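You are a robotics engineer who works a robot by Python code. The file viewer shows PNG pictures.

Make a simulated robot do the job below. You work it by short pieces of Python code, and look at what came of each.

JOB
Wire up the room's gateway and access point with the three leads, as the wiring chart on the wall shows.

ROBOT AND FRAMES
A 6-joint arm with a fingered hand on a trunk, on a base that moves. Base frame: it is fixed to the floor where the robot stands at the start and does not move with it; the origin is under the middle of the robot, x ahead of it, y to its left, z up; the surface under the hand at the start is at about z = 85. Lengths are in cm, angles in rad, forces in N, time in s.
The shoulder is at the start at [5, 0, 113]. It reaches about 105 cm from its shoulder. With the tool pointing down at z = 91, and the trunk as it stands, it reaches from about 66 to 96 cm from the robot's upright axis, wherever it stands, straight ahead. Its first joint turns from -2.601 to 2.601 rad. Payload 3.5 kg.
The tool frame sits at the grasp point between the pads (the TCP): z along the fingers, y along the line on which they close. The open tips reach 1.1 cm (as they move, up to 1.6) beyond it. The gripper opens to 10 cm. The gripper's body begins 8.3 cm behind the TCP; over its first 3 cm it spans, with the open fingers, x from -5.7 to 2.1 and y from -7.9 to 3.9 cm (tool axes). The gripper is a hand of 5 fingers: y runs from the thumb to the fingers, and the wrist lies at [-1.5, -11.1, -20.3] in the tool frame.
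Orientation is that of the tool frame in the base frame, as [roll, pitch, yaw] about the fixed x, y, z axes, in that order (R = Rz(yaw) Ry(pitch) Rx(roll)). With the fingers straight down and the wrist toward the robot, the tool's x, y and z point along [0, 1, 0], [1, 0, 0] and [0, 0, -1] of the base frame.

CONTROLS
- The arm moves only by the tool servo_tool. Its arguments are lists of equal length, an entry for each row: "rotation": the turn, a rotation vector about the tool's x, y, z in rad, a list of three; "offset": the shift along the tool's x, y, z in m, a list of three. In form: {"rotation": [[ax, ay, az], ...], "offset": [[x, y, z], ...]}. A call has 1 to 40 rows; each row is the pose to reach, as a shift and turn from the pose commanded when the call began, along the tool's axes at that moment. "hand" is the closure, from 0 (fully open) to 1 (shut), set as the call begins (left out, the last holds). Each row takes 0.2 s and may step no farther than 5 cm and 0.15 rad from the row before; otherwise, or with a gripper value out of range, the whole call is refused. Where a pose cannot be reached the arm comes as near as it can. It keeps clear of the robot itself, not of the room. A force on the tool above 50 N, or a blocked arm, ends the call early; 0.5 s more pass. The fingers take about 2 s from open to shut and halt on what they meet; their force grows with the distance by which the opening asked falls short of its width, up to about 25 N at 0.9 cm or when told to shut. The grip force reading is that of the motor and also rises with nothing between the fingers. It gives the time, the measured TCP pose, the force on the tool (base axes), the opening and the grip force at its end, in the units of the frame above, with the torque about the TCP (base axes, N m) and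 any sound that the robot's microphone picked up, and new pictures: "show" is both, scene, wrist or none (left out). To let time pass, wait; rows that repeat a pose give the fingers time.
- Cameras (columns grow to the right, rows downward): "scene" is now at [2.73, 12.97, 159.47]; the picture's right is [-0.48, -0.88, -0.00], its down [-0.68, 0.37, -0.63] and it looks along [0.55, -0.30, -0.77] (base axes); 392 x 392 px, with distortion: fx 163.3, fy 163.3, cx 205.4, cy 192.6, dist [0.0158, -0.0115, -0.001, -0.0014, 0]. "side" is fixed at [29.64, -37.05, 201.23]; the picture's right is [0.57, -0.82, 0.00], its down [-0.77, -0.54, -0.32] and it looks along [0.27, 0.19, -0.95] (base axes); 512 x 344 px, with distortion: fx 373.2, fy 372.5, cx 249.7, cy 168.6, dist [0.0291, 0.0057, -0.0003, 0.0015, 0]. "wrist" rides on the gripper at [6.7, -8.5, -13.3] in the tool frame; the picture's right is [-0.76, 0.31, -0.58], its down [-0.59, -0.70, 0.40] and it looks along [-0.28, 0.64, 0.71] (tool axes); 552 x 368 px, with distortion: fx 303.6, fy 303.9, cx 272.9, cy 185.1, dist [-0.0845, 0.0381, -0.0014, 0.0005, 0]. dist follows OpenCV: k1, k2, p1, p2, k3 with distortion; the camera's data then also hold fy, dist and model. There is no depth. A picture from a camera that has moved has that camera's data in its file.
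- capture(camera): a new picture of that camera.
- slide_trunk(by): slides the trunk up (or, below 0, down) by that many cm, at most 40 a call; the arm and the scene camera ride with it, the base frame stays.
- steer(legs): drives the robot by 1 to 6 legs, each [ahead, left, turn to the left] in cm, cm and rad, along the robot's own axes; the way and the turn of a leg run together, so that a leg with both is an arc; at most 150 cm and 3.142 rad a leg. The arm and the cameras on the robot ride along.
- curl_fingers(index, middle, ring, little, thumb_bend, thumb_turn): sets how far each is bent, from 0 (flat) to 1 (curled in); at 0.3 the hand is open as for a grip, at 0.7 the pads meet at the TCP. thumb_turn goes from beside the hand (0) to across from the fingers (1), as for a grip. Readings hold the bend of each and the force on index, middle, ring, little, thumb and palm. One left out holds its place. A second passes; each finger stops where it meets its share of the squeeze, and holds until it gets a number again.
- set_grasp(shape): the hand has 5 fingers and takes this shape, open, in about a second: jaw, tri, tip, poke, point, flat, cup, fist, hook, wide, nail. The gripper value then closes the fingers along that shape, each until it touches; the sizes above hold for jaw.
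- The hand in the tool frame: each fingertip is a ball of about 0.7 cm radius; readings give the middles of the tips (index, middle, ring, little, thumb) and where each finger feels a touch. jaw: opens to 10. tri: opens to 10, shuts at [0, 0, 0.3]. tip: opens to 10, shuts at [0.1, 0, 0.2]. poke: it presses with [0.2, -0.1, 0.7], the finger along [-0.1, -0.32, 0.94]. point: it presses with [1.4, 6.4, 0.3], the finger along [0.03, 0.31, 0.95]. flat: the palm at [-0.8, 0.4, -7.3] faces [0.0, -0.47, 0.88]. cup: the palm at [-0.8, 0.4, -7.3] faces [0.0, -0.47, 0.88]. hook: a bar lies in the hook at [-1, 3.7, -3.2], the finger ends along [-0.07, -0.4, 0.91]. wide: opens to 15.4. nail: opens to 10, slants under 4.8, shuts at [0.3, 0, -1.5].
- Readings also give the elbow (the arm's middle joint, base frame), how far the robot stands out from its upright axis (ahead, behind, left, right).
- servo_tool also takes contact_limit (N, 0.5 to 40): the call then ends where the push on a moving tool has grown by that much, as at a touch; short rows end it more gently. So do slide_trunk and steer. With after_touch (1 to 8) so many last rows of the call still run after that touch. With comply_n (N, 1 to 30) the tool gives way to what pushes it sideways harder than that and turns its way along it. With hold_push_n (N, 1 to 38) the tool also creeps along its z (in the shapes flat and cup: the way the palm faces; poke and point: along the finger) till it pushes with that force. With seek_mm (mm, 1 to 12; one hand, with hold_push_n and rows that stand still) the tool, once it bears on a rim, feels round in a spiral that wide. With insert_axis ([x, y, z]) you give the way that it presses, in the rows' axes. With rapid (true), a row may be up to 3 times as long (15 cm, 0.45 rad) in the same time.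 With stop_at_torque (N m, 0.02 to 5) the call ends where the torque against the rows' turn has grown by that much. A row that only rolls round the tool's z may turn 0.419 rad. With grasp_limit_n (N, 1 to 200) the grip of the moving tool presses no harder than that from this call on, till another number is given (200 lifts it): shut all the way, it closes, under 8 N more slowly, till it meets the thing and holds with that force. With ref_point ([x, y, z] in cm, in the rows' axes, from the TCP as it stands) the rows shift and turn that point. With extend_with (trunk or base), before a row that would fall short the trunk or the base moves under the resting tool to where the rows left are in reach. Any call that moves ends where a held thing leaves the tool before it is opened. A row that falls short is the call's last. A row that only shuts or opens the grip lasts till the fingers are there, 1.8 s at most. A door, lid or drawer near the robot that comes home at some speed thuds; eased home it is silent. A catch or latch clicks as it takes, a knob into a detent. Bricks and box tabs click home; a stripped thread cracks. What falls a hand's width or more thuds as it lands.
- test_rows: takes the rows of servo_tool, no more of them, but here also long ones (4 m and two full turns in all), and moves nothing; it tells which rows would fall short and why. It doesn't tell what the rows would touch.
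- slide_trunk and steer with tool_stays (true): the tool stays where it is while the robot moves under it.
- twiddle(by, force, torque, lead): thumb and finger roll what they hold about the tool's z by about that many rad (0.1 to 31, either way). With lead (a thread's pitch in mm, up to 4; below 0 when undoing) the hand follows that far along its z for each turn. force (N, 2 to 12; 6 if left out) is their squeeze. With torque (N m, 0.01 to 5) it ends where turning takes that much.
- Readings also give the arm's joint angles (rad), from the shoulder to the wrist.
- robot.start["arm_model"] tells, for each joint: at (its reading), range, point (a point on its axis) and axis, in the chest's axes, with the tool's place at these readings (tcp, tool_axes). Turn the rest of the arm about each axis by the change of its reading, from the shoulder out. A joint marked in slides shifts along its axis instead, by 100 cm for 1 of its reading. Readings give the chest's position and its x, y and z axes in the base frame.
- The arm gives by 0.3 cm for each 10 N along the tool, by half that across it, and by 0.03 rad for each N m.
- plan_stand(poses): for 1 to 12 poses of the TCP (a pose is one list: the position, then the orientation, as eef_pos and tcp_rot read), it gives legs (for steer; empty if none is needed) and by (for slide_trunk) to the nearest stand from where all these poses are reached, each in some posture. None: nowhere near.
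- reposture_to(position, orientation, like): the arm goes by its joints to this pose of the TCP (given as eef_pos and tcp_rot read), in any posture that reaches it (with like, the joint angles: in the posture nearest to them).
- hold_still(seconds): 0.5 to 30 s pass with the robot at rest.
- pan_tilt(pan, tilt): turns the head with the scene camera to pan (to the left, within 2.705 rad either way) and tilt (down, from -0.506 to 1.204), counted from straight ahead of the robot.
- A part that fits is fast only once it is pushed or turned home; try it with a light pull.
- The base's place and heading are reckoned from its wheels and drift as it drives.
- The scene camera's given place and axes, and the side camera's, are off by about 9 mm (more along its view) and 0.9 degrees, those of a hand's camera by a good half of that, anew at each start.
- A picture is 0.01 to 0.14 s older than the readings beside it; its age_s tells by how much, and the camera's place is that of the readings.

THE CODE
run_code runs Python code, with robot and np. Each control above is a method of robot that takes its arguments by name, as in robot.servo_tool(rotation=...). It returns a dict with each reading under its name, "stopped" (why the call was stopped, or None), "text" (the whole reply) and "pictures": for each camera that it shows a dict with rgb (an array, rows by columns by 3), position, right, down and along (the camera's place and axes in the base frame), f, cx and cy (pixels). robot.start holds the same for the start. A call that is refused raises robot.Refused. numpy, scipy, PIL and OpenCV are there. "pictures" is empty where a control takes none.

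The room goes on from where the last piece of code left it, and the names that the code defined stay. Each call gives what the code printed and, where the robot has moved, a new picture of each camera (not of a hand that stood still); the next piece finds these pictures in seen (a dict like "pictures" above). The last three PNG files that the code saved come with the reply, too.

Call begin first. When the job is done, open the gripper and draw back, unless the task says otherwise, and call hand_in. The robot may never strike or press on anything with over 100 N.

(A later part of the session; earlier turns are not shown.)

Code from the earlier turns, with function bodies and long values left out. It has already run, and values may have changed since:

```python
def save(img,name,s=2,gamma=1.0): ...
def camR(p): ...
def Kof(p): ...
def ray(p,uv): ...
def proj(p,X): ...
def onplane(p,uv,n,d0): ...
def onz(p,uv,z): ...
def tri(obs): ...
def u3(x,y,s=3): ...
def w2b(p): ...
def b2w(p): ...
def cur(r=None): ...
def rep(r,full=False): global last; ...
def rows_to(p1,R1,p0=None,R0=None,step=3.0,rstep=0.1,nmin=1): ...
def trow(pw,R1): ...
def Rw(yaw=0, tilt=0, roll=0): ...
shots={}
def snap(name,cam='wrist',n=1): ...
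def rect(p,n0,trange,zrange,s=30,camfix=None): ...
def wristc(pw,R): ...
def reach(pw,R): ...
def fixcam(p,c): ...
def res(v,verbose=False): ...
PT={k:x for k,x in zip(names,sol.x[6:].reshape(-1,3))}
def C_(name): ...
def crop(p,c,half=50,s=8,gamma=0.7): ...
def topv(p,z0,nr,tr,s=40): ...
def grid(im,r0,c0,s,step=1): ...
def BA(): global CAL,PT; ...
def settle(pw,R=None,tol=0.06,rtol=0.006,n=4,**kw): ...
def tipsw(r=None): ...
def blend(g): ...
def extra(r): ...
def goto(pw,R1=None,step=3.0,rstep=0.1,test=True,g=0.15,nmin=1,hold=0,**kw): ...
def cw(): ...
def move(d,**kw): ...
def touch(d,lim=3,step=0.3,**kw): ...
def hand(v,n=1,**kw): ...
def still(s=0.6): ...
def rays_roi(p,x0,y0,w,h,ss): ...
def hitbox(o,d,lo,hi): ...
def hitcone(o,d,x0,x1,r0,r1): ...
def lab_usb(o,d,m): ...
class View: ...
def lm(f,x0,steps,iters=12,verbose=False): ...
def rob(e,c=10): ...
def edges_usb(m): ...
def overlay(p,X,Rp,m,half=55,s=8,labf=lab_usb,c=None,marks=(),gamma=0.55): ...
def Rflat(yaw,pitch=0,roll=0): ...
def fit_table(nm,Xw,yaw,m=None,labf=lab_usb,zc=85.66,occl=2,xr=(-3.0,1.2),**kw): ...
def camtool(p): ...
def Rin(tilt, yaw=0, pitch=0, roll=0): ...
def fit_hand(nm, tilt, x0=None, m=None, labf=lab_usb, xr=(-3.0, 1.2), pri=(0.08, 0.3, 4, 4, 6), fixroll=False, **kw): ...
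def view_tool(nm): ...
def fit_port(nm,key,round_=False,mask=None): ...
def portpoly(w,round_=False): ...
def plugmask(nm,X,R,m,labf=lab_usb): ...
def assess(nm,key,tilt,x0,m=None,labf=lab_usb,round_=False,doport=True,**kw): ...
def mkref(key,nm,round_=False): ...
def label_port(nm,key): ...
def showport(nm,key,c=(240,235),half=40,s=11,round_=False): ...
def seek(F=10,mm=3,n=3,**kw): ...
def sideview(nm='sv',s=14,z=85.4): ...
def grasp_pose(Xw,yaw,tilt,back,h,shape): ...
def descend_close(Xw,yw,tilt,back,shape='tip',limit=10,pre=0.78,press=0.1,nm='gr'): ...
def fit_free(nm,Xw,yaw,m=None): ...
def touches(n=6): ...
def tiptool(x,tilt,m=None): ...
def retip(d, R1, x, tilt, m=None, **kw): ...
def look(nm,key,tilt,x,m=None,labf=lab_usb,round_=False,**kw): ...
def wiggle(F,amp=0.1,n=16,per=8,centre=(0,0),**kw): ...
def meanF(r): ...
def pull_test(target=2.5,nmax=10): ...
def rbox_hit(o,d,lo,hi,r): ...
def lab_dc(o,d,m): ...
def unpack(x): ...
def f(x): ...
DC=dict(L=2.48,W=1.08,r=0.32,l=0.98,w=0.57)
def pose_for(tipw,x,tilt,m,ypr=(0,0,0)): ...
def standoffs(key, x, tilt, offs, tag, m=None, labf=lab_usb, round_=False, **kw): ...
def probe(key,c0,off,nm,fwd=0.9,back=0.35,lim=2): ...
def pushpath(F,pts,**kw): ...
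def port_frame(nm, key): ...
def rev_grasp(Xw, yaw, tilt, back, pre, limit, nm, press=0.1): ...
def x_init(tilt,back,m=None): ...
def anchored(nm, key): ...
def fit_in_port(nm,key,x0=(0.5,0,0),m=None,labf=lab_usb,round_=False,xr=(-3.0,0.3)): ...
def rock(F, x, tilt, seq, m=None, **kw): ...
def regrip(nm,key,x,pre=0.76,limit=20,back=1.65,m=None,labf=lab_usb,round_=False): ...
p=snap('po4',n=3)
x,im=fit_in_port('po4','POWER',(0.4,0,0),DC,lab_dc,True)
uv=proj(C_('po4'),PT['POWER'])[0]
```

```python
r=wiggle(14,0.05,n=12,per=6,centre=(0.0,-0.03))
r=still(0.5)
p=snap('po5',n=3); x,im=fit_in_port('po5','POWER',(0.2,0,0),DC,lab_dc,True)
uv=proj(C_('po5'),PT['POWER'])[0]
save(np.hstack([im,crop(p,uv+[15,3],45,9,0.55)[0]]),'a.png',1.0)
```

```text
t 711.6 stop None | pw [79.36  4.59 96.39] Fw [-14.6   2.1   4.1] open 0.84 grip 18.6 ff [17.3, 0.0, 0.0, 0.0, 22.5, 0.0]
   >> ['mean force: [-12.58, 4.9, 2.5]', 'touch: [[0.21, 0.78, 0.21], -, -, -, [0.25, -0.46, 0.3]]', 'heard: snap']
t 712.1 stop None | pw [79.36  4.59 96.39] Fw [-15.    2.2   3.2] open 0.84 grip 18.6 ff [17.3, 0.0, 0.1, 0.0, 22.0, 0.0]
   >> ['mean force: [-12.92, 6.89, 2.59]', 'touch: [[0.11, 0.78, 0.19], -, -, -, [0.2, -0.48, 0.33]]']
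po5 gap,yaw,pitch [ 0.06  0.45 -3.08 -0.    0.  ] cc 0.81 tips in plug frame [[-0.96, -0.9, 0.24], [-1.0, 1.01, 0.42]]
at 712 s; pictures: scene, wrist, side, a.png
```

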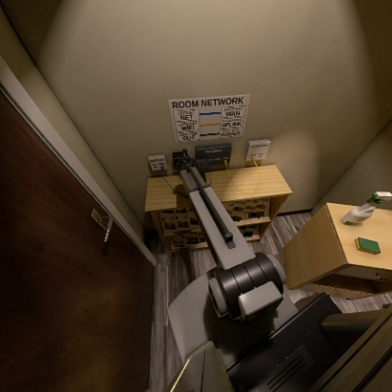

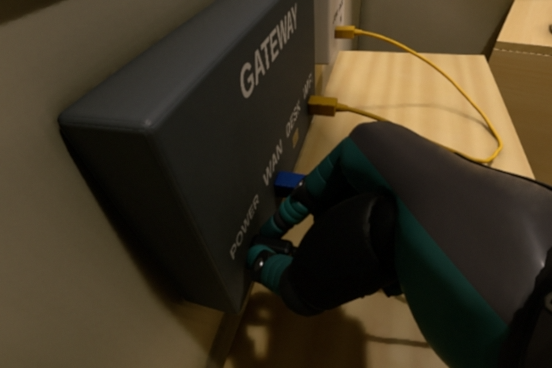

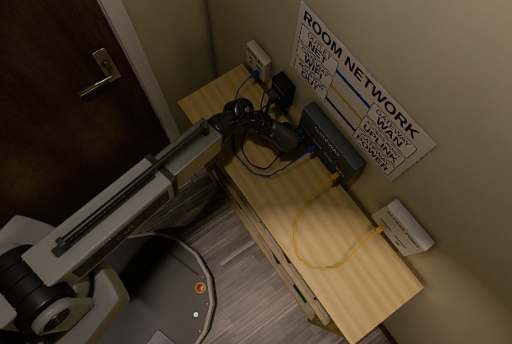

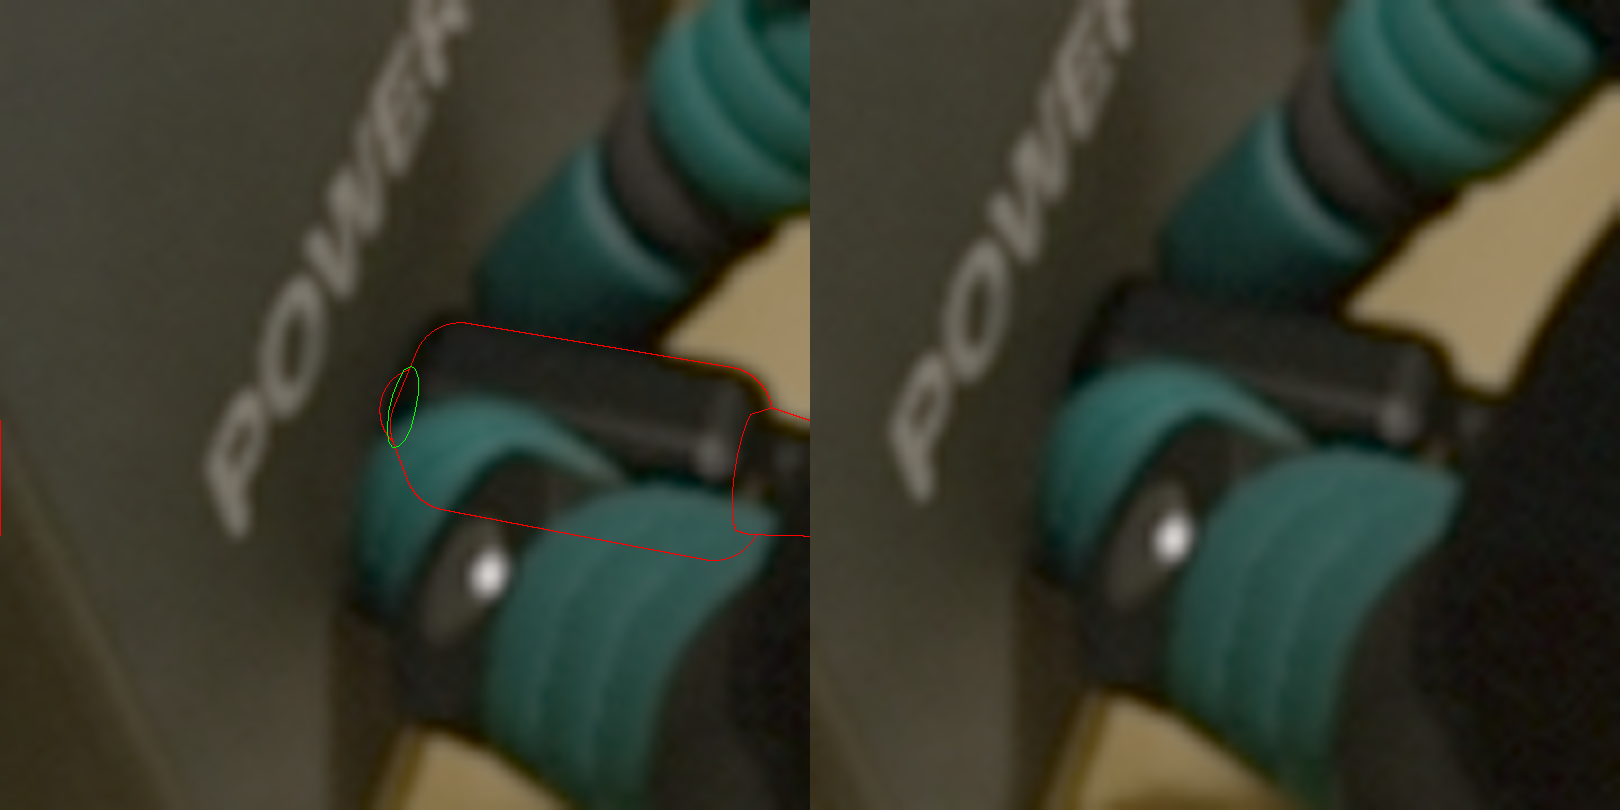

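```python
r=pull_test(target=1.5,nmax=12)
p=snap('po6',n=3); x,im=fit_in_port('po6','POWER',(0.1,0,0),DC,lab_dc,True)
move([0.06,0,0],g=0); hand(0.78,4); move([-0.8,0,0],step=0.3,hold=2)
p=snap('po7',n=3); x,im=fit_in_port('po7','POWER',(0.1,0,0),DC,lab_dc,True)
uv=proj(C_('po7'),PT['POWER'])[0]
save(np.hstack([im,crop(p,uv+[15,3],45,9,0.55)[0]]),'a.png',1.0)
```

```text
t 712.6 stop None | pw [79.36  4.59 96.39] Fw [-13.7   2.3   2.3] open 0.84 grip 19.2 ff [17.4, 0.0, 0.0, 0.1, 22.0, 0.0]
   >> ['mean force: [-13.17, 6.63, 3.1]', 'touch: [[0.15, 0.8, 0.18], -, -, -, [0.15, -0.51, 0.33]]']
t 713.5 stop None | pw [79.35  4.59 96.41] Fw [-12.1   1.1   0.3] open 0.84 grip 19.2 ff [17.0, 0.0, 0.0, 0.0, 20.5, 0.0]
   >> ['mean force: [-11.29, 5.5, 0.95]', 'touch: [[0.04, 0.85, 0.21], -, -, -, [0.24, -0.47, 0.36]]']
t 714.4 stop None | pw [79.32  4.58 96.39] Fw [-9.   0.9  0.7] open 0.81 grip 19.1 ff [17.2, 0.1, 0.0, 0.0, 19.4, 0.1]
   >> ['mean force: [-8.7, 3.79, 1.66]', 'touch: [[0.1, 0.86, 0.19], -, -, -, [0.24, -0.42, 0.3]]']
t 715.3 stop None | pw [79.36  4.49 96.39] Fw [-5.5  0.5  1.1] open 0.81 grip 18.6 ff [16.9, 0.0, 0.1, 0.0, 17.8, 0.0]
   >> ['mean force: [-5.07, 2.57, 0.61]', 'touch: [[0.09, 0.78, 0.15], -, -, -, [0.29, -0.42, 0.21]]']
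t 716.2 stop None | pw [79.33  4.48 96.36] Fw [-1.2 -1.1  0.6] open 0.87 grip 19.3 ff [17.6, 0.1, 0.1, 0.0, 17.8, 0.1]
   >> ['mean force: [-2.42, 0.71, 0.81]', 'touch: [[0.11, 0.77, 0.19], -, -, -, [0.31, -0.51, 0.3]]']
t 717.1 stop None | pw [79.34  4.57 96.26] Fw [-1.1  0.3  1.1] open 0.87 grip 19.2 ff [17.7, 0.0, 0.1, 0.0, 17.6, 0.0]
   >> ['mean force: [-1.25, 0.1, 1.17]', 'touch: [[0.12, 0.86, 0.21], -, -, -, [0.32, -0.4, 0.21]]']
t 718.0 stop None | pw [79.3   4.53 96.31] Fw [ 0.3 -1.4  0.1] open 0.6 grip 8.8 ff [8.2, 0.0, 0.0, 0.0, 6.9, 0.1]
   >> ['mean force: [-0.09, -0.66, 0.51]', 'touch: [[0.1, 0.67, 0.22], -, -, -, [0.36, -0.51, 0.29]]']
t 718.9 stop None | pw [79.29  4.55 96.31] Fw [ 0.5 -1.4  1.2] open 0.62 grip 8.9 ff [8.3, 0.1, 0.0, 0.0, 6.9, 0.1]
   >> ['mean force: [-0.08, -1.97, 0.27]', 'touch: [[0.12, 0.73, 0.19], -, -, -, [0.3, -0.46, 0.33]]']
t 720.2 stop None | pw [79.28  4.57 96.24] Fw [ 0.7 -0.8  0.6] open 0.54 grip 19.1 ff [16.7, 0.0, 0.0, 0.0, 16.5, 0.0]
   >> ['mean force: [0.56, -1.54, 0.65]', 'touch: [[0.22, 0.72, 0.25], -, -, -, [0.15, -0.44, 0.18]]']
t 721.6 stop None | pw [79.12  4.43 96.16] Fw [3.2 0.4 1.2] open 0.6 grip 18.7 ff [15.4, 0.0, 0.1, 0.0, 16.3, 0.0]
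   >> ['mean force: [2.12, -0.99, -0.13]', 'touch: [[0.11, 0.74, 0.31], -, -, -, [0.32, -0.44, 0.31]]']
pull [ 2.331 -0.208 -0.13 ]
po6 gap,yaw,pitch [ 0.12 -3.72  0.03 -0.    0.  ] cc 0.82 tips in plug frame [[-1.0, -1.06, 0.13], [-1.03, 0.96, 0.27]]
t 721.8 stop None | pw [79.13  4.43 96.16] Fw [3.3 1.4 0.1] open 0.6 grip 19.7 ff [16.2, 0.1, 0.1, 0.0, 16.1, 0.1]
   >> ['touch: [[0.12, 0.73, 0.33], -, -, -, [0.3, -0.48, 0.32]]']
t 723.6 stop None | pw [79.13  4.43 96.19] Fw [0.5 0.4 0.3] open 2.18 grip 0.0 ff [0.0, 0.1, 0.1, 0.1, 0.0, 0.0]
   >> ['mean force: [0.56, -0.04, 0.38]']
t 724.7 stop None | pw [78.31  4.56 96.25] Fw [0.2 0.4 0.4] open 2.18 grip 0.1 ff [0.0, 0.1, 0.0, 0.0, 0.0, 0.1]
   >> ['mean force: [0.04, -0.29, 0.07]']
po7 gap,yaw,pitch [ 0.27 -7.33 -4.87 -0.    0.  ] cc 0.88 tips in plug frame [[-1.52, -2.01, -0.19], [-2.05, 1.67, -0.12]]
at 725 s; pictures: scene, wrist, side, a.png
```

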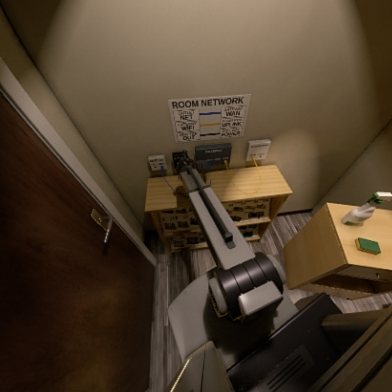

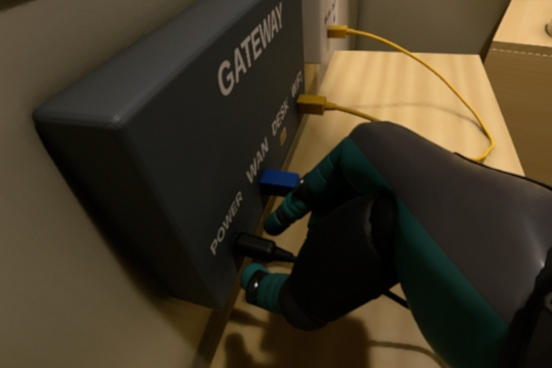

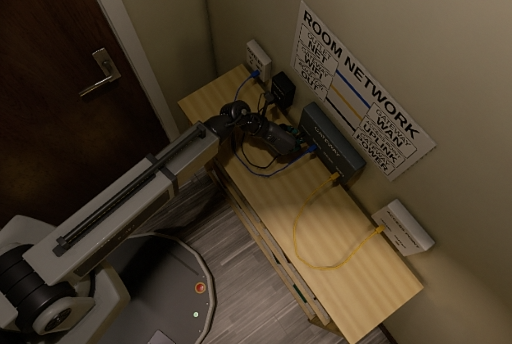

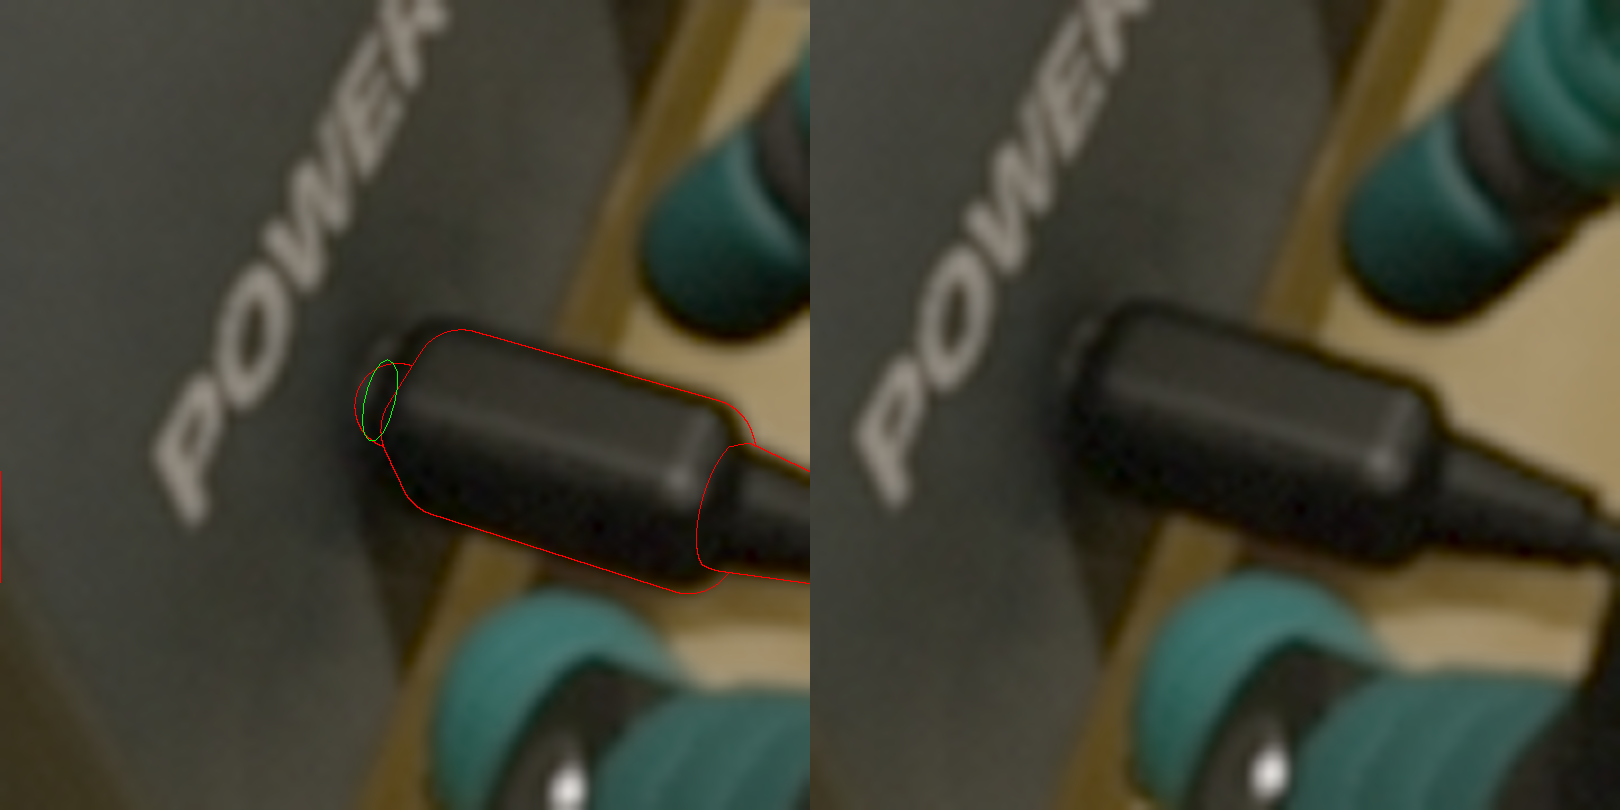

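```python
w=b2w(PT['POWER']); q,sh,c=anchored('po7','POWER'); pt,Rt=view_tool('po7')
R=Rw(0,41,0); est=0.5*(b2w(pt+sh)+cw())
tgt=w-[0.12+1.55,0,0.02]-b2w(R@np.array([0.07,0.02,0.28])); d=tgt-est; print(d, b2w(pt+sh), cw())
assert np.abs(d).max()<0.7
goto(cw()+d,R,step=0.3,rstep=0.03,g=0,hold=2)
r=hand(1.0,6,grasp_limit_n=19); print(r['fingertips'])
p=snap('po8',n=3); x,im=fit_in_port('po8','POWER',(0.1,0,0),DC,lab_dc,True)
uv=proj(C_('po8'),PT['POWER'])[0]; a=crop(p,uv+[15,3],45,9,0.55)[0]
r=wiggle(13,0.04,n=12,per=6); r=still(0.5)
p=snap('po9',n=3); x,im=fit_in_port('po9','POWER',(0.1,0,0),DC,lab_dc,True)
uv=proj(C_('po9'),PT['POWER'])[0]; b=crop(p,uv+[15,3],45,9,0.55)[0]
save(np.hstack([a,b]),'a.png',1.0)
```

```text
[ 0.556 -0.029 -0.189] [78.365  4.465 96.163] [78.094  4.426 96.223]
t 725.6 stop None | pw [78.84  4.46 96.11] Fw [0.3 0.1 0. ] open 2.18 grip 0.1 ff [0.0, 0.0, 0.0, 0.0, 0.0, 0.0]
   >> ['mean force: [0.11, -0.22, 0.21]']
t 728.3 stop None | pw [78.85  4.47 96.13] Fw [ 0.9 -0.7  0.1] open 0.51 grip 18.9 ff [18.6, 0.0, 0.0, 0.0, 18.2, 0.0]
   >> ['mean force: [-0.26, -0.35, 0.42]', 'touch: [[0.13, 0.67, 0.29], -, -, -, [0.03, -0.46, 0.35]]']
[[0.1, 1.12, 0.29], [-0.81, -1.63, -4.55], [-2.32, -2.01, -5.48], [-3.17, -1.71, -6.19], [-0.03, -0.9, 0.28]]
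po8 gap,yaw,pitch [ 0.09  1.02  0.31 -0.    0.  ] cc 0.81 tips in plug frame [[-1.5, -0.97, 0.14], [-1.58, 1.05, 0.05]]
t 731.3 stop None | pw [79.06  4.48 96.22] Fw [-13.    0.6   1.4] open 0.73 grip 18.8 ff [18.0, 0.1, 0.0, 0.0, 19.4, 0.1]
   >> ['mean force: [-12.58, 4.99, 1.63]', 'touch: [[0.1, 0.77, 0.34], -, -, -, [-0.09, -0.31, 0.21]]']
t 731.8 stop None | pw [79.06  4.48 96.22] Fw [-13.6   0.8   0.3] open 0.73 grip 18.9 ff [18.0, 0.0, 0.0, 0.0, 19.5, 0.0]
   >> ['mean force: [-11.95, 5.31, 1.98]', 'touch: [[0.12, 0.81, 0.29], -, -, -, [-0.07, -0.39, 0.19]]']
po9 gap,yaw,pitch [ 0.04  3.61 -1.39 -0.    0.  ] cc 0.79 tips in plug frame [[-1.33, -1.06, 0.12], [-1.4, 1.0, -0.01]]
at 732 s; pictures: scene, wrist, side, a.png
```

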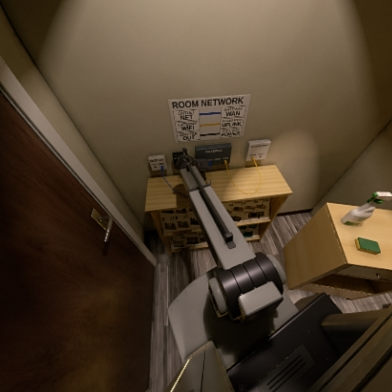

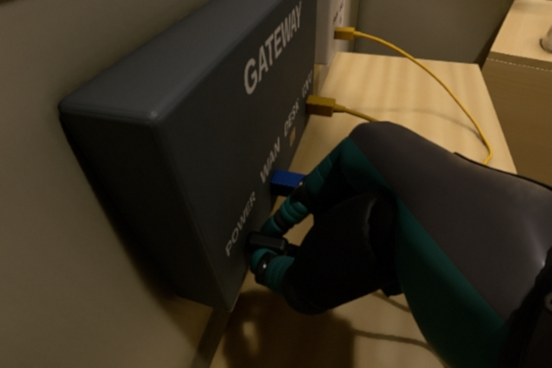

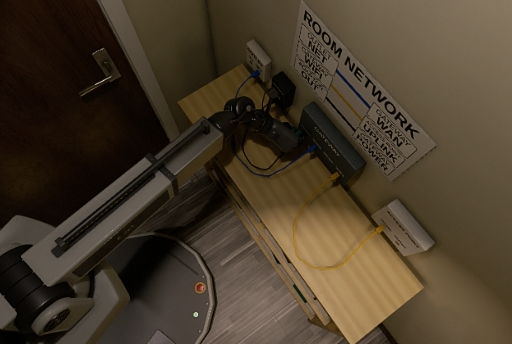

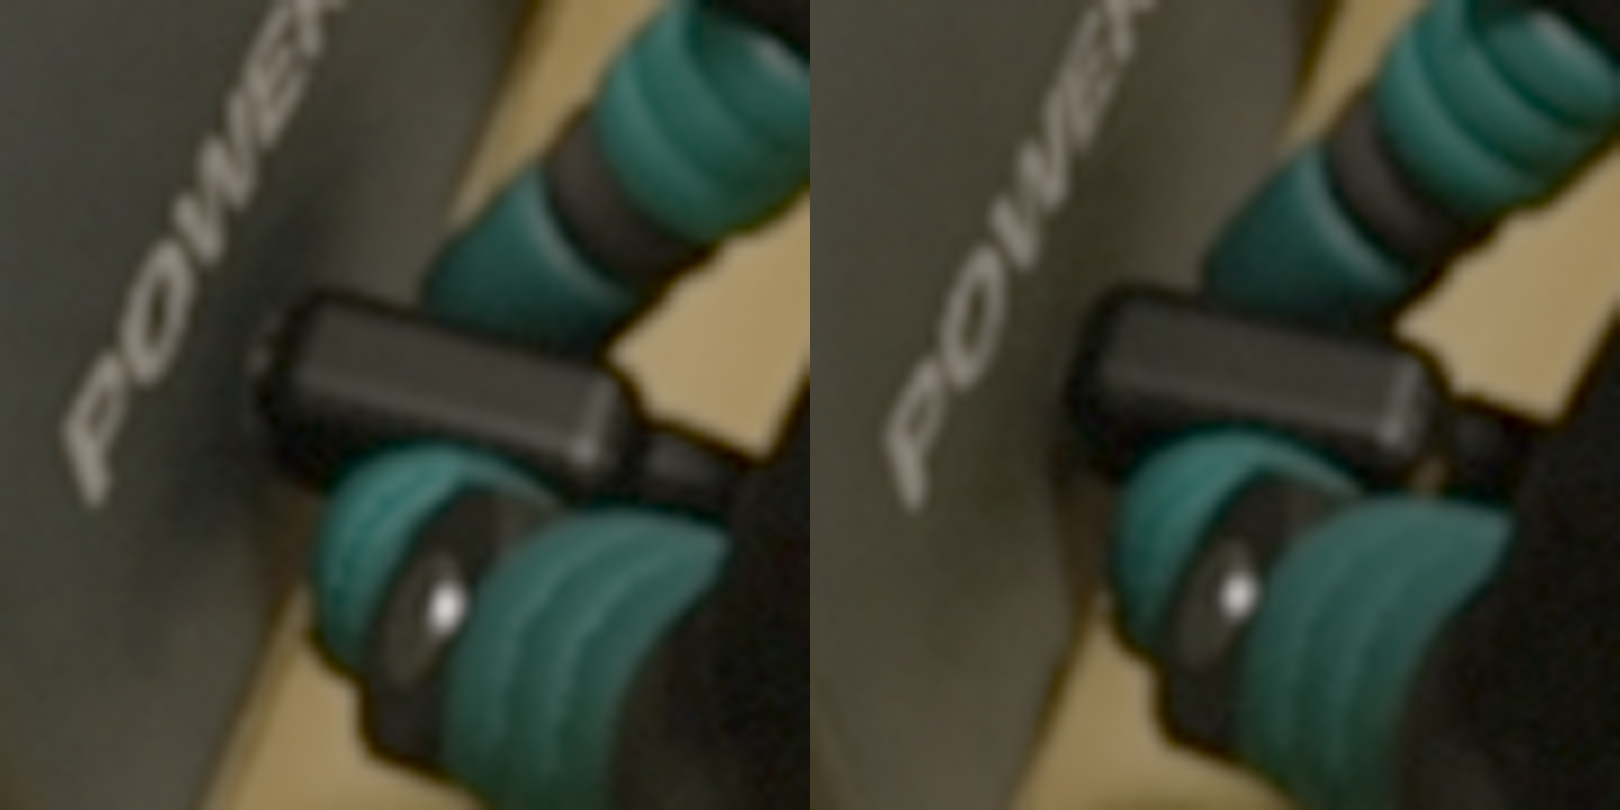

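```python
r=move([-0.15,0,0],g=0,hold=2,test=False)
r=move([-0.12,0,0],g=0,hold=2,test=False)
hand(0.78,4); move([-0.6,0,0.2],step=0.3,hold=2)
p=snap('po10',n=4); x,im=fit_in_port('po10','POWER',(0.1,0,0),DC,lab_dc,True)
uv=proj(C_('po10'),PT['POWER'])[0]; a=crop(p,uv+[15,3],45,9,0.55)[0]
uv=proj(C_('po7'),PT['POWER'])[0]; b=crop(shots['po7'],uv+[15,3],45,9,0.55)[0]
save(np.hstack([b,a]),'a.png',1.0)
```

```text
t 732.5 stop None | pw [79.02  4.48 96.22] Fw [-10.6   0.6  -0.4] open 0.73 grip 18.8 ff [17.6, 0.1, 0.1, 0.0, 19.3, 0.1]
   >> ['mean force: [-9.6, 4.87, 0.37]', 'touch: [[0.2, 0.84, 0.3], -, -, -, [0.05, -0.41, 0.25]]']
t 733.2 stop None | pw [78.89  4.56 96.18] Fw [-7.4  0.8  0.8] open 0.73 grip 19.1 ff [17.6, 0.0, 0.0, 0.1, 18.9, 0.1]
   >> ['mean force: [-6.33, 3.21, 0.25]', 'touch: [[0.11, 0.85, 0.37], -, -, -, [-0.01, -0.39, 0.33]]']
t 736.3 stop None | pw [78.78  4.54 96.22] Fw [ 0.9  0.8 -0.2] open 2.18 grip 0.1 ff [0.0, 0.0, 0.0, 0.1, 0.0, 0.1]
   >> ['mean force: [-0.42, 0.48, -0.07]']
t 737.4 stop None | pw [78.78  4.44 96.27] Fw [ 0.2 -0.2 -0.3] open 2.18 grip 0.0 ff [0.1, 0.0, 0.0, 0.0, 0.0, 0.1]
   >> ['mean force: [-0.23, 0.33, 0.04]']
po10 gap,yaw,pitch [ 0.06 -1.58 -3.37 -0.    0.  ] cc 0.80 tips in plug frame [[-1.52, -1.67, -0.16], [-1.66, 1.92, 0.02]]
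at 737 s; pictures: scene, wrist, side, a.png
```

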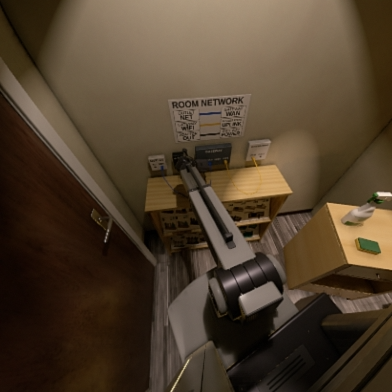

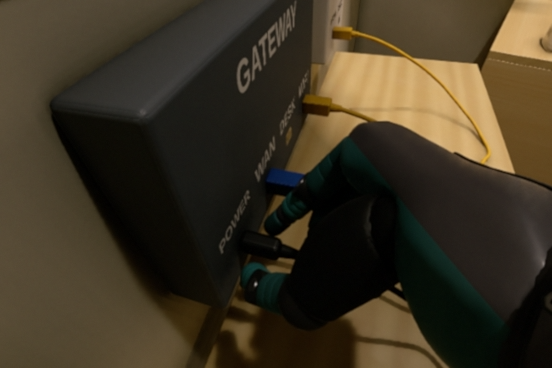

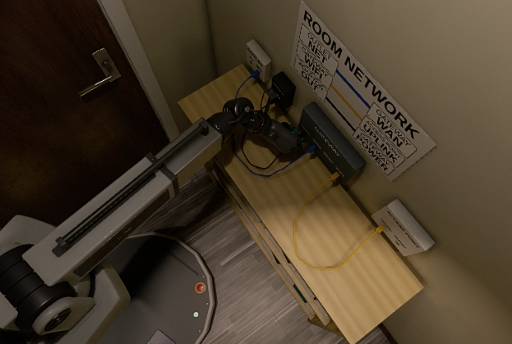

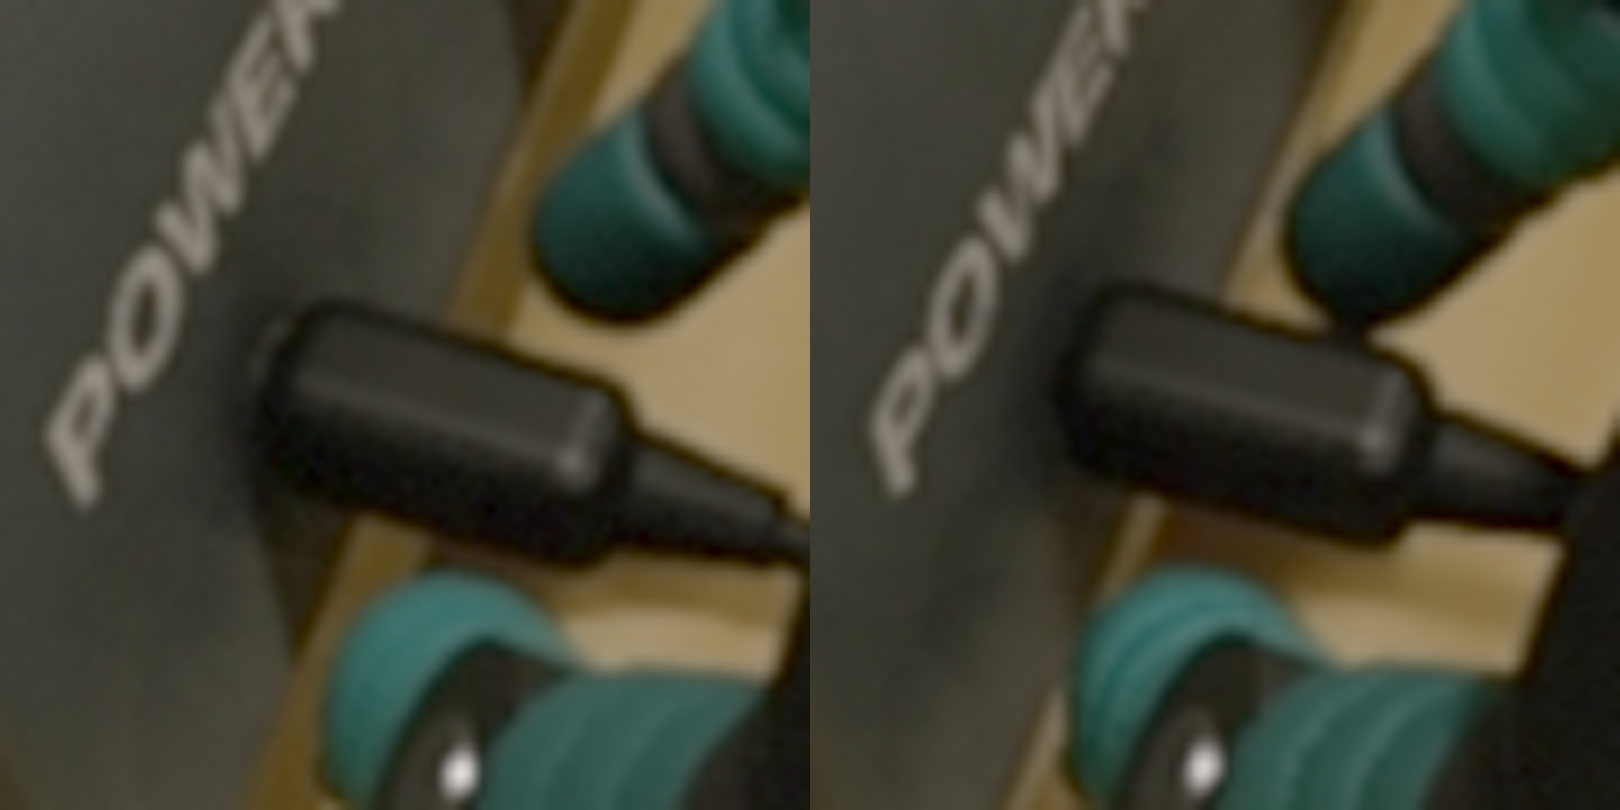

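```python
hand(0.74,2); move([-0.6,0,3],step=0.5); move([-4,0,3],step=1)
p=snap('po11',n=3); uv=proj(C_('po11'),PT['POWER'])[0]; a=crop(p,uv+[15,3],45,9,0.55)[0]
goto([73,18.9,104],Rw(0,41,0),step=1.5)
goto([76.5,18.9,100.5],Rw(0,41,0),step=0.8,hold=3)
p=snap('ou0',n=4); x,im=fit_in_port('ou0','OUT',(0.1,0,0),DC,lab_dc,True)
uv=proj(C_('ou0'),PT['OUT'])[0]; b=crop(p,uv+[15,3],45,9,0.45)[0]
save(np.hstack([a,b]),'a.png',1.0); save(im,'b.png',0.8)
```

```text
t 738.2 stop None | pw [78.78  4.44 96.27] Fw [ 0.1  0.8 -0.4] open 2.45 grip 0.0 ff [0.1, 0.0, 0.0, 0.0, 0.0, 0.0]
   >> ['mean force: [0.04, 0.01, 0.3]']
t 739.9 stop None | pw [78.2   4.49 99.21] Fw [0.3 1.4 0.1] open 2.45 grip 0.1 ff [0.0, 0.0, 0.0, 0.1, 0.0, 0.0]
t 741.5 stop None | pw [ 74.15   4.51 102.19] Fw [ 0.4 -0.1  0.3] open 2.45 grip 0.0 ff [0.0, 0.0, 0.0, 0.1, 0.0, 0.0]
t 744.4 stop None | pw [ 73.18  18.87 104.11] Fw [ 1.3 -0.6  0.4] open 2.45 grip 0.1 ff [0.1, 0.1, 0.0, 0.0, 0.0, 0.0]
t 746.7 stop None | pw [ 76.72  18.75 100.63] Fw [0.4 0.4 0.7] open 2.45 grip 0.0 ff [0.0, 0.0, 0.1, 0.0, 0.0, 0.1]
   >> ['mean force: [0.25, -0.04, -0.22]']
ou0 gap,yaw,pitch [ 0.31 -2.04 -0.07  0.   -0.  ] cc 0.95 tips in plug frame [[-3.31, -2.19, 4.41], [-3.48, 1.95, 4.56]]
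at 747 s; pictures: scene, wrist, side, a.png, b.png
```

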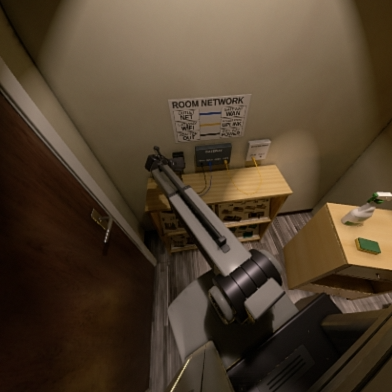

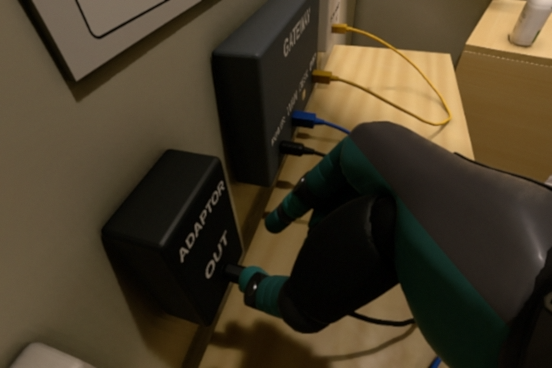

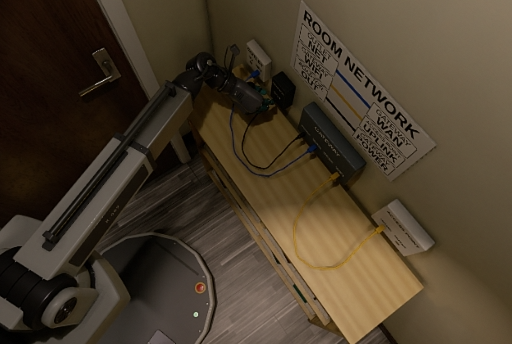

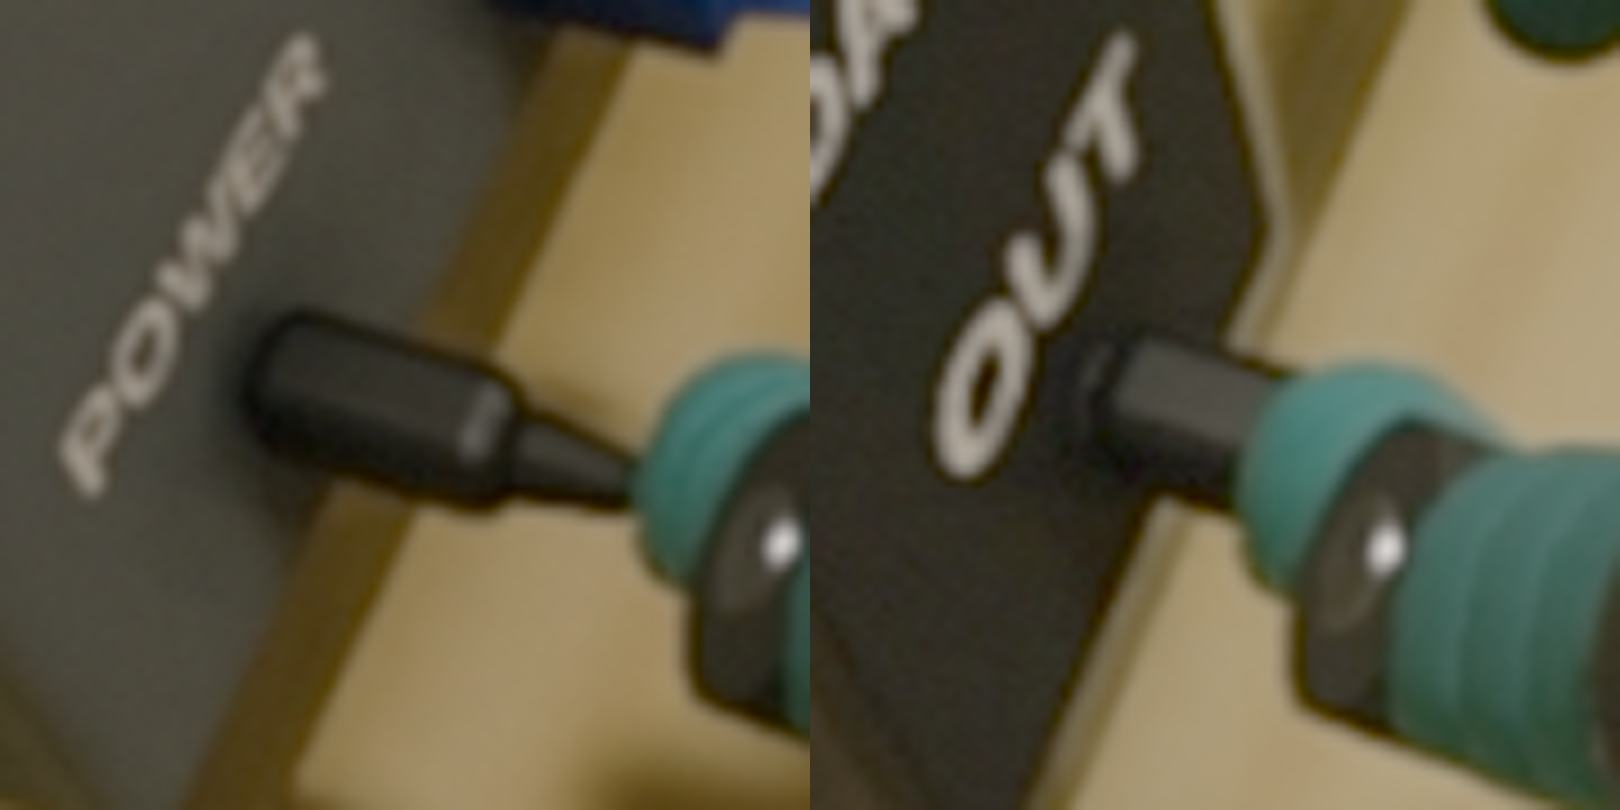

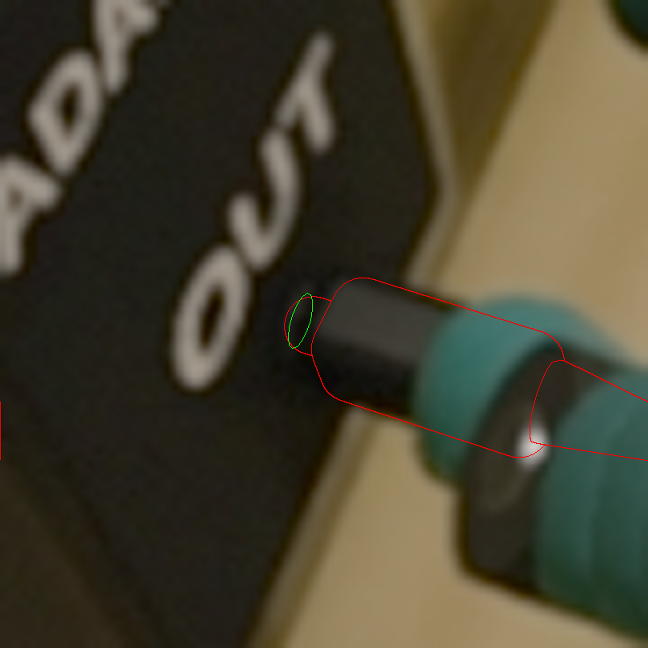

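```python
R=Rw(0,41,0); w=b2w(PT['OUT'])
tgt=w-[0.15+1.6,0,0.02]-b2w(R@np.array([0.07,0.02,0.28])); print(tgt)
goto(tgt+[0,0,2.5],R,step=0.6,hold=1)
r=goto(tgt,R,step=0.3,hold=2,contact_limit=2.5)
p=snap('ou1',n=4); x,im=fit_in_port('ou1','OUT',(0.15,0,0),DC,lab_dc,True)
uv=proj(C_('ou1'),PT['OUT'])[0]; b=crop(p,uv+[15,3],45,9,0.45)[0]
save(np.hstack([im,b]),'a.png',1.0)
q,sh,c=anchored('ou1','OUT'); pt,Rt=view_tool('ou1'); print(b2w(pt+sh),cw(),tgt)
```

```text
[78.594 18.92  96.013]
t 748.2 stop None | pw [78.8  19.04 98.62] Fw [ 0.3 -0.8  0.1] open 2.45 grip 0.1 ff [0.0, 0.0, 0.0, 0.0, 0.1, 0.0]
t 750.6 stop None | pw [78.68 18.91 96.19] Fw [-0.   0.3 -0.7] open 2.45 grip 0.0 ff [0.0, 0.0, 0.0, 0.1, 0.0, 0.0]
   >> ['mean force: [0.04, 0.14, 0.06]']
ou1 gap,yaw,pitch [ 0.23 -5.91 -7.39  0.01 -0.  ] cc 0.96 tips in plug frame [[-1.16, -2.22, -0.32], [-1.62, 1.89, -0.23]]
[78.663 18.898 96.03 ] [78.606 18.919 96.04 ] [78.594 18.92  96.013]
at 751 s; pictures: scene, wrist, side, a.png
```

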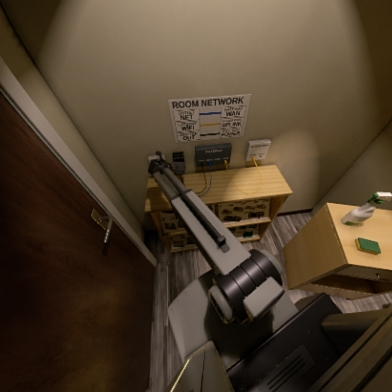

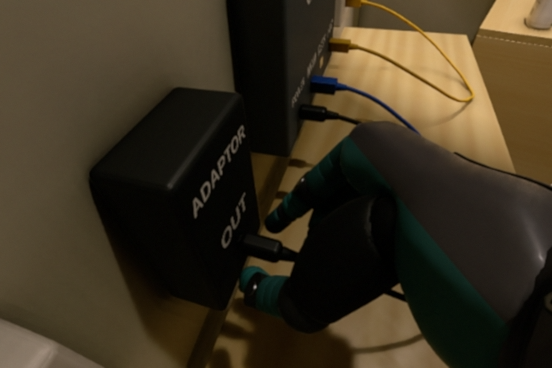

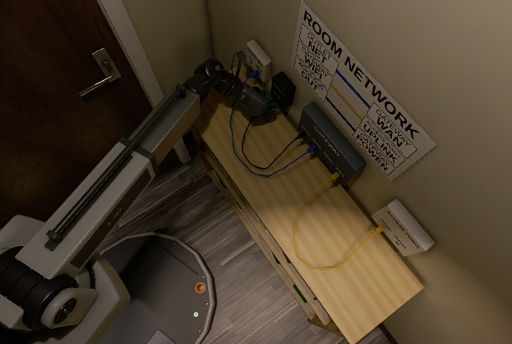

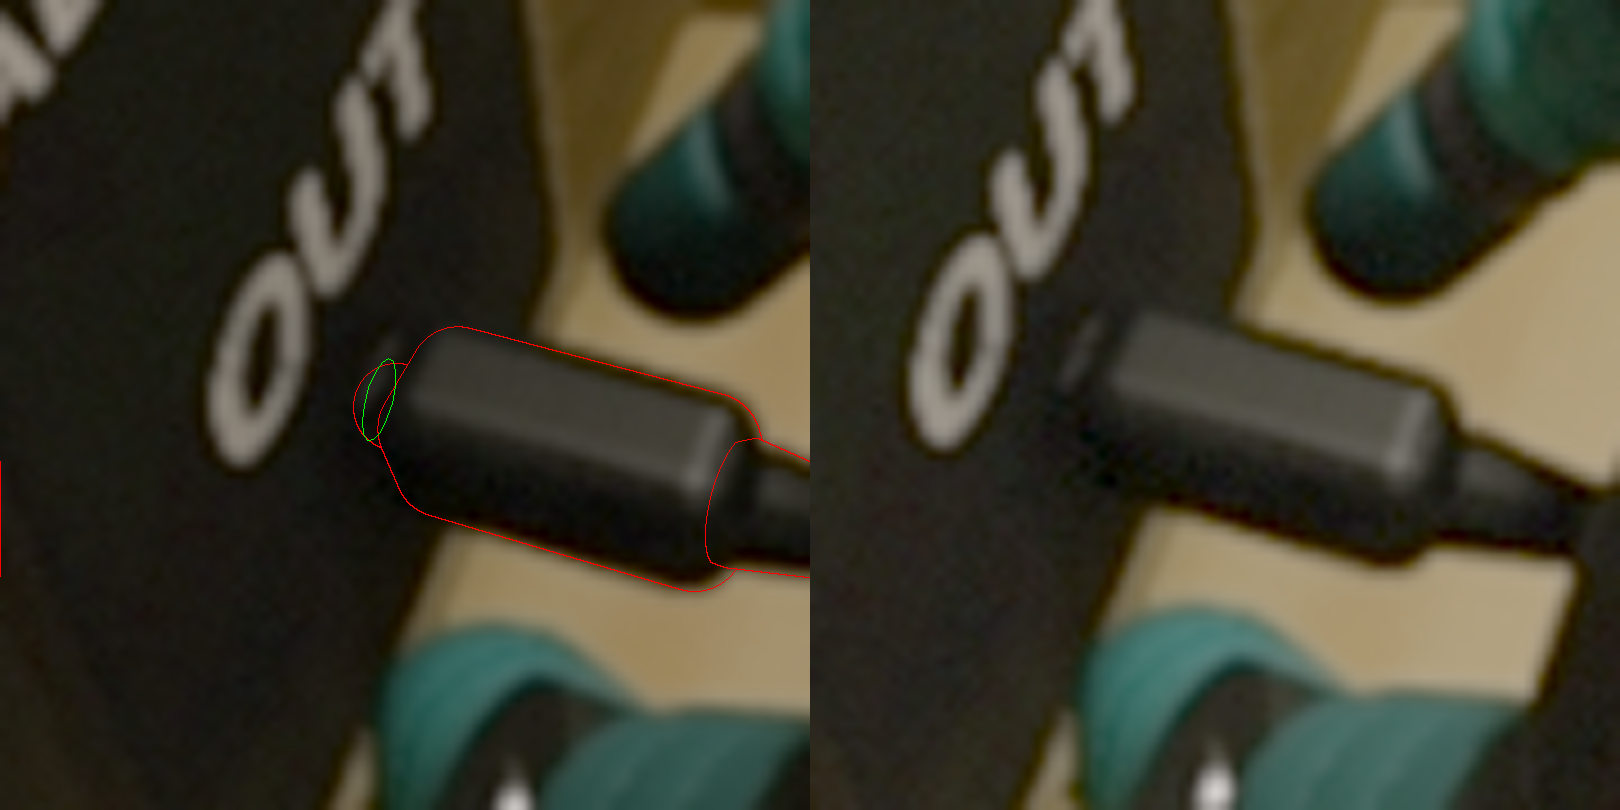

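```python
r=hand(1.0,6,grasp_limit_n=19); print(r['fingertips'])
p=snap('ou2',n=3); x,im=fit_in_port('ou2','OUT',(0.1,0,0),DC,lab_dc,True)
r=wiggle(13,0.04,n=12,per=6); r=still(0.5)
p=snap('ou3',n=3); x,im=fit_in_port('ou3','OUT',(0.1,0,0),DC,lab_dc,True)
uv=proj(C_('ou3'),PT['OUT'])[0]; a=crop(p,uv+[15,3],45,9,0.45)[0]
r=move([-0.15,0,0],g=0,hold=2,test=False)
r=move([-0.12,0,0],g=0,hold=2,test=False)
hand(0.76,4); move([-0.6,0,0.2],step=0.3,hold=2)
p=snap('ou4',n=4); x,im=fit_in_port('ou4','OUT',(0.1,0,0),DC,lab_dc,True)
uv=proj(C_('ou4'),PT['OUT'])[0]; b=crop(p,uv+[15,3],45,9,0.45)[0]
save(np.hstack([a,b]),'a.png',1.0)
```

```text
t 753.3 stop None | pw [78.64 18.93 96.12] Fw [-0.1  1.7 -0.1] open 1.82 grip 18.6 ff [13.6, 0.1, 0.1, 0.1, 16.0, 0.0]
   >> ['mean force: [0.79, 1.11, 0.1]', 'touch: [[0.09, 0.95, 0.21], -, -, -, [0.0, -0.21, 0.16]]']
[[0.1, 1.3, 0.32], [-0.76, -1.61, -4.77], [-2.34, -1.99, -5.45], [-3.21, -1.66, -6.2], [0.08, -0.72, 0.13]]
ou2 gap,yaw,pitch [ 0.02  0.11 -0.72 -0.   -0.  ] cc 0.96 tips in plug frame [[-1.57, -1.22, -0.07], [-1.71, 0.8, 0.05]]
t 756.3 stop None | pw [79.03 19.03 96.12] Fw [-13.6   2.7  -0.1] open 1.84 grip 19.1 ff [13.4, 0.1, 0.0, 0.0, 17.4, 0.0]
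   >> ['mean force: [-11.45, 6.13, -0.06]', 'touch: [[0.15, 0.87, 0.17], -, -, -, [-0.08, -0.3, 0.12]]']
t 756.8 stop None | pw [79.02 19.03 96.12] Fw [-14.8   2.5   0.8] open 1.82 grip 19.6 ff [13.0, 0.1, 0.0, 0.0, 17.1, 0.0]
   >> ['mean force: [-12.31, 7.18, -0.23]', 'touch: [[0.02, 0.93, 0.26], -, -, -, [-0.13, -0.27, 0.07]]']
ou3 gap,yaw,pitch [-0.47 -3.56  3.76 -0.    0.  ] cc 0.94 tips in plug frame [[-1.68, -1.33, 0.05], [-2.11, 0.8, 0.07]]
t 757.5 stop None | pw [79.04 18.74 96.13] Fw [-11.3   3.6  -1. ] open 1.81 grip 19.3 ff [12.5, 0.0, 0.0, 0.1, 16.8, 0.0]
   >> ['mean force: [-8.72, 6.37, 0.1]', 'touch: [[0.07, 0.87, 0.18], -, -, -, [0.03, -0.32, 0.25]]']
t 758.2 stop None | pw [78.99 18.77 96.13] Fw [-7.3  2.6 -0.5] open 1.81 grip 19.1 ff [13.0, 0.0, 0.0, 0.0, 15.7, 0.1]
   >> ['mean force: [-7.34, 4.72, 0.36]', 'touch: [[0.08, 0.95, 0.19], -, -, -, [0.03, -0.37, 0.23]]']
t 761.2 stop None | pw [78.82 18.89 96.27] Fw [ 0.2 -0.5 -0.8] open 1.32 grip 0.0 ff [1.0, 0.1, 0.1, 0.0, 0.6, 0.0]
   >> ['mean force: [-0.19, 0.85, -0.19]', 'touch: [[0.11, 0.62, 0.33], -, -, -, [0.18, -0.53, 0.2]]']
t 763.1 stop None | pw [78.67 18.86 96.18] Fw [ 1.  -0.3  0.2] open 2.18 grip 0.2 ff [2.1, 0.0, 0.0, 0.0, 1.8, 0.0]
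   >> ['mean force: [1.07, -0.91, -0.75]', 'touch: [[0.12, 0.71, 0.22], -, -, -, [0.16, -0.51, 0.21]]']
ou4 gap,yaw,pitch [ 0.09 -0.26 -1.45  0.   -0.  ] cc 0.90 tips in plug frame [[-1.65, -1.11, 0.23], [-1.77, 1.31, 0.29]]
at 763 s; pictures: scene, wrist, side, a.png
```

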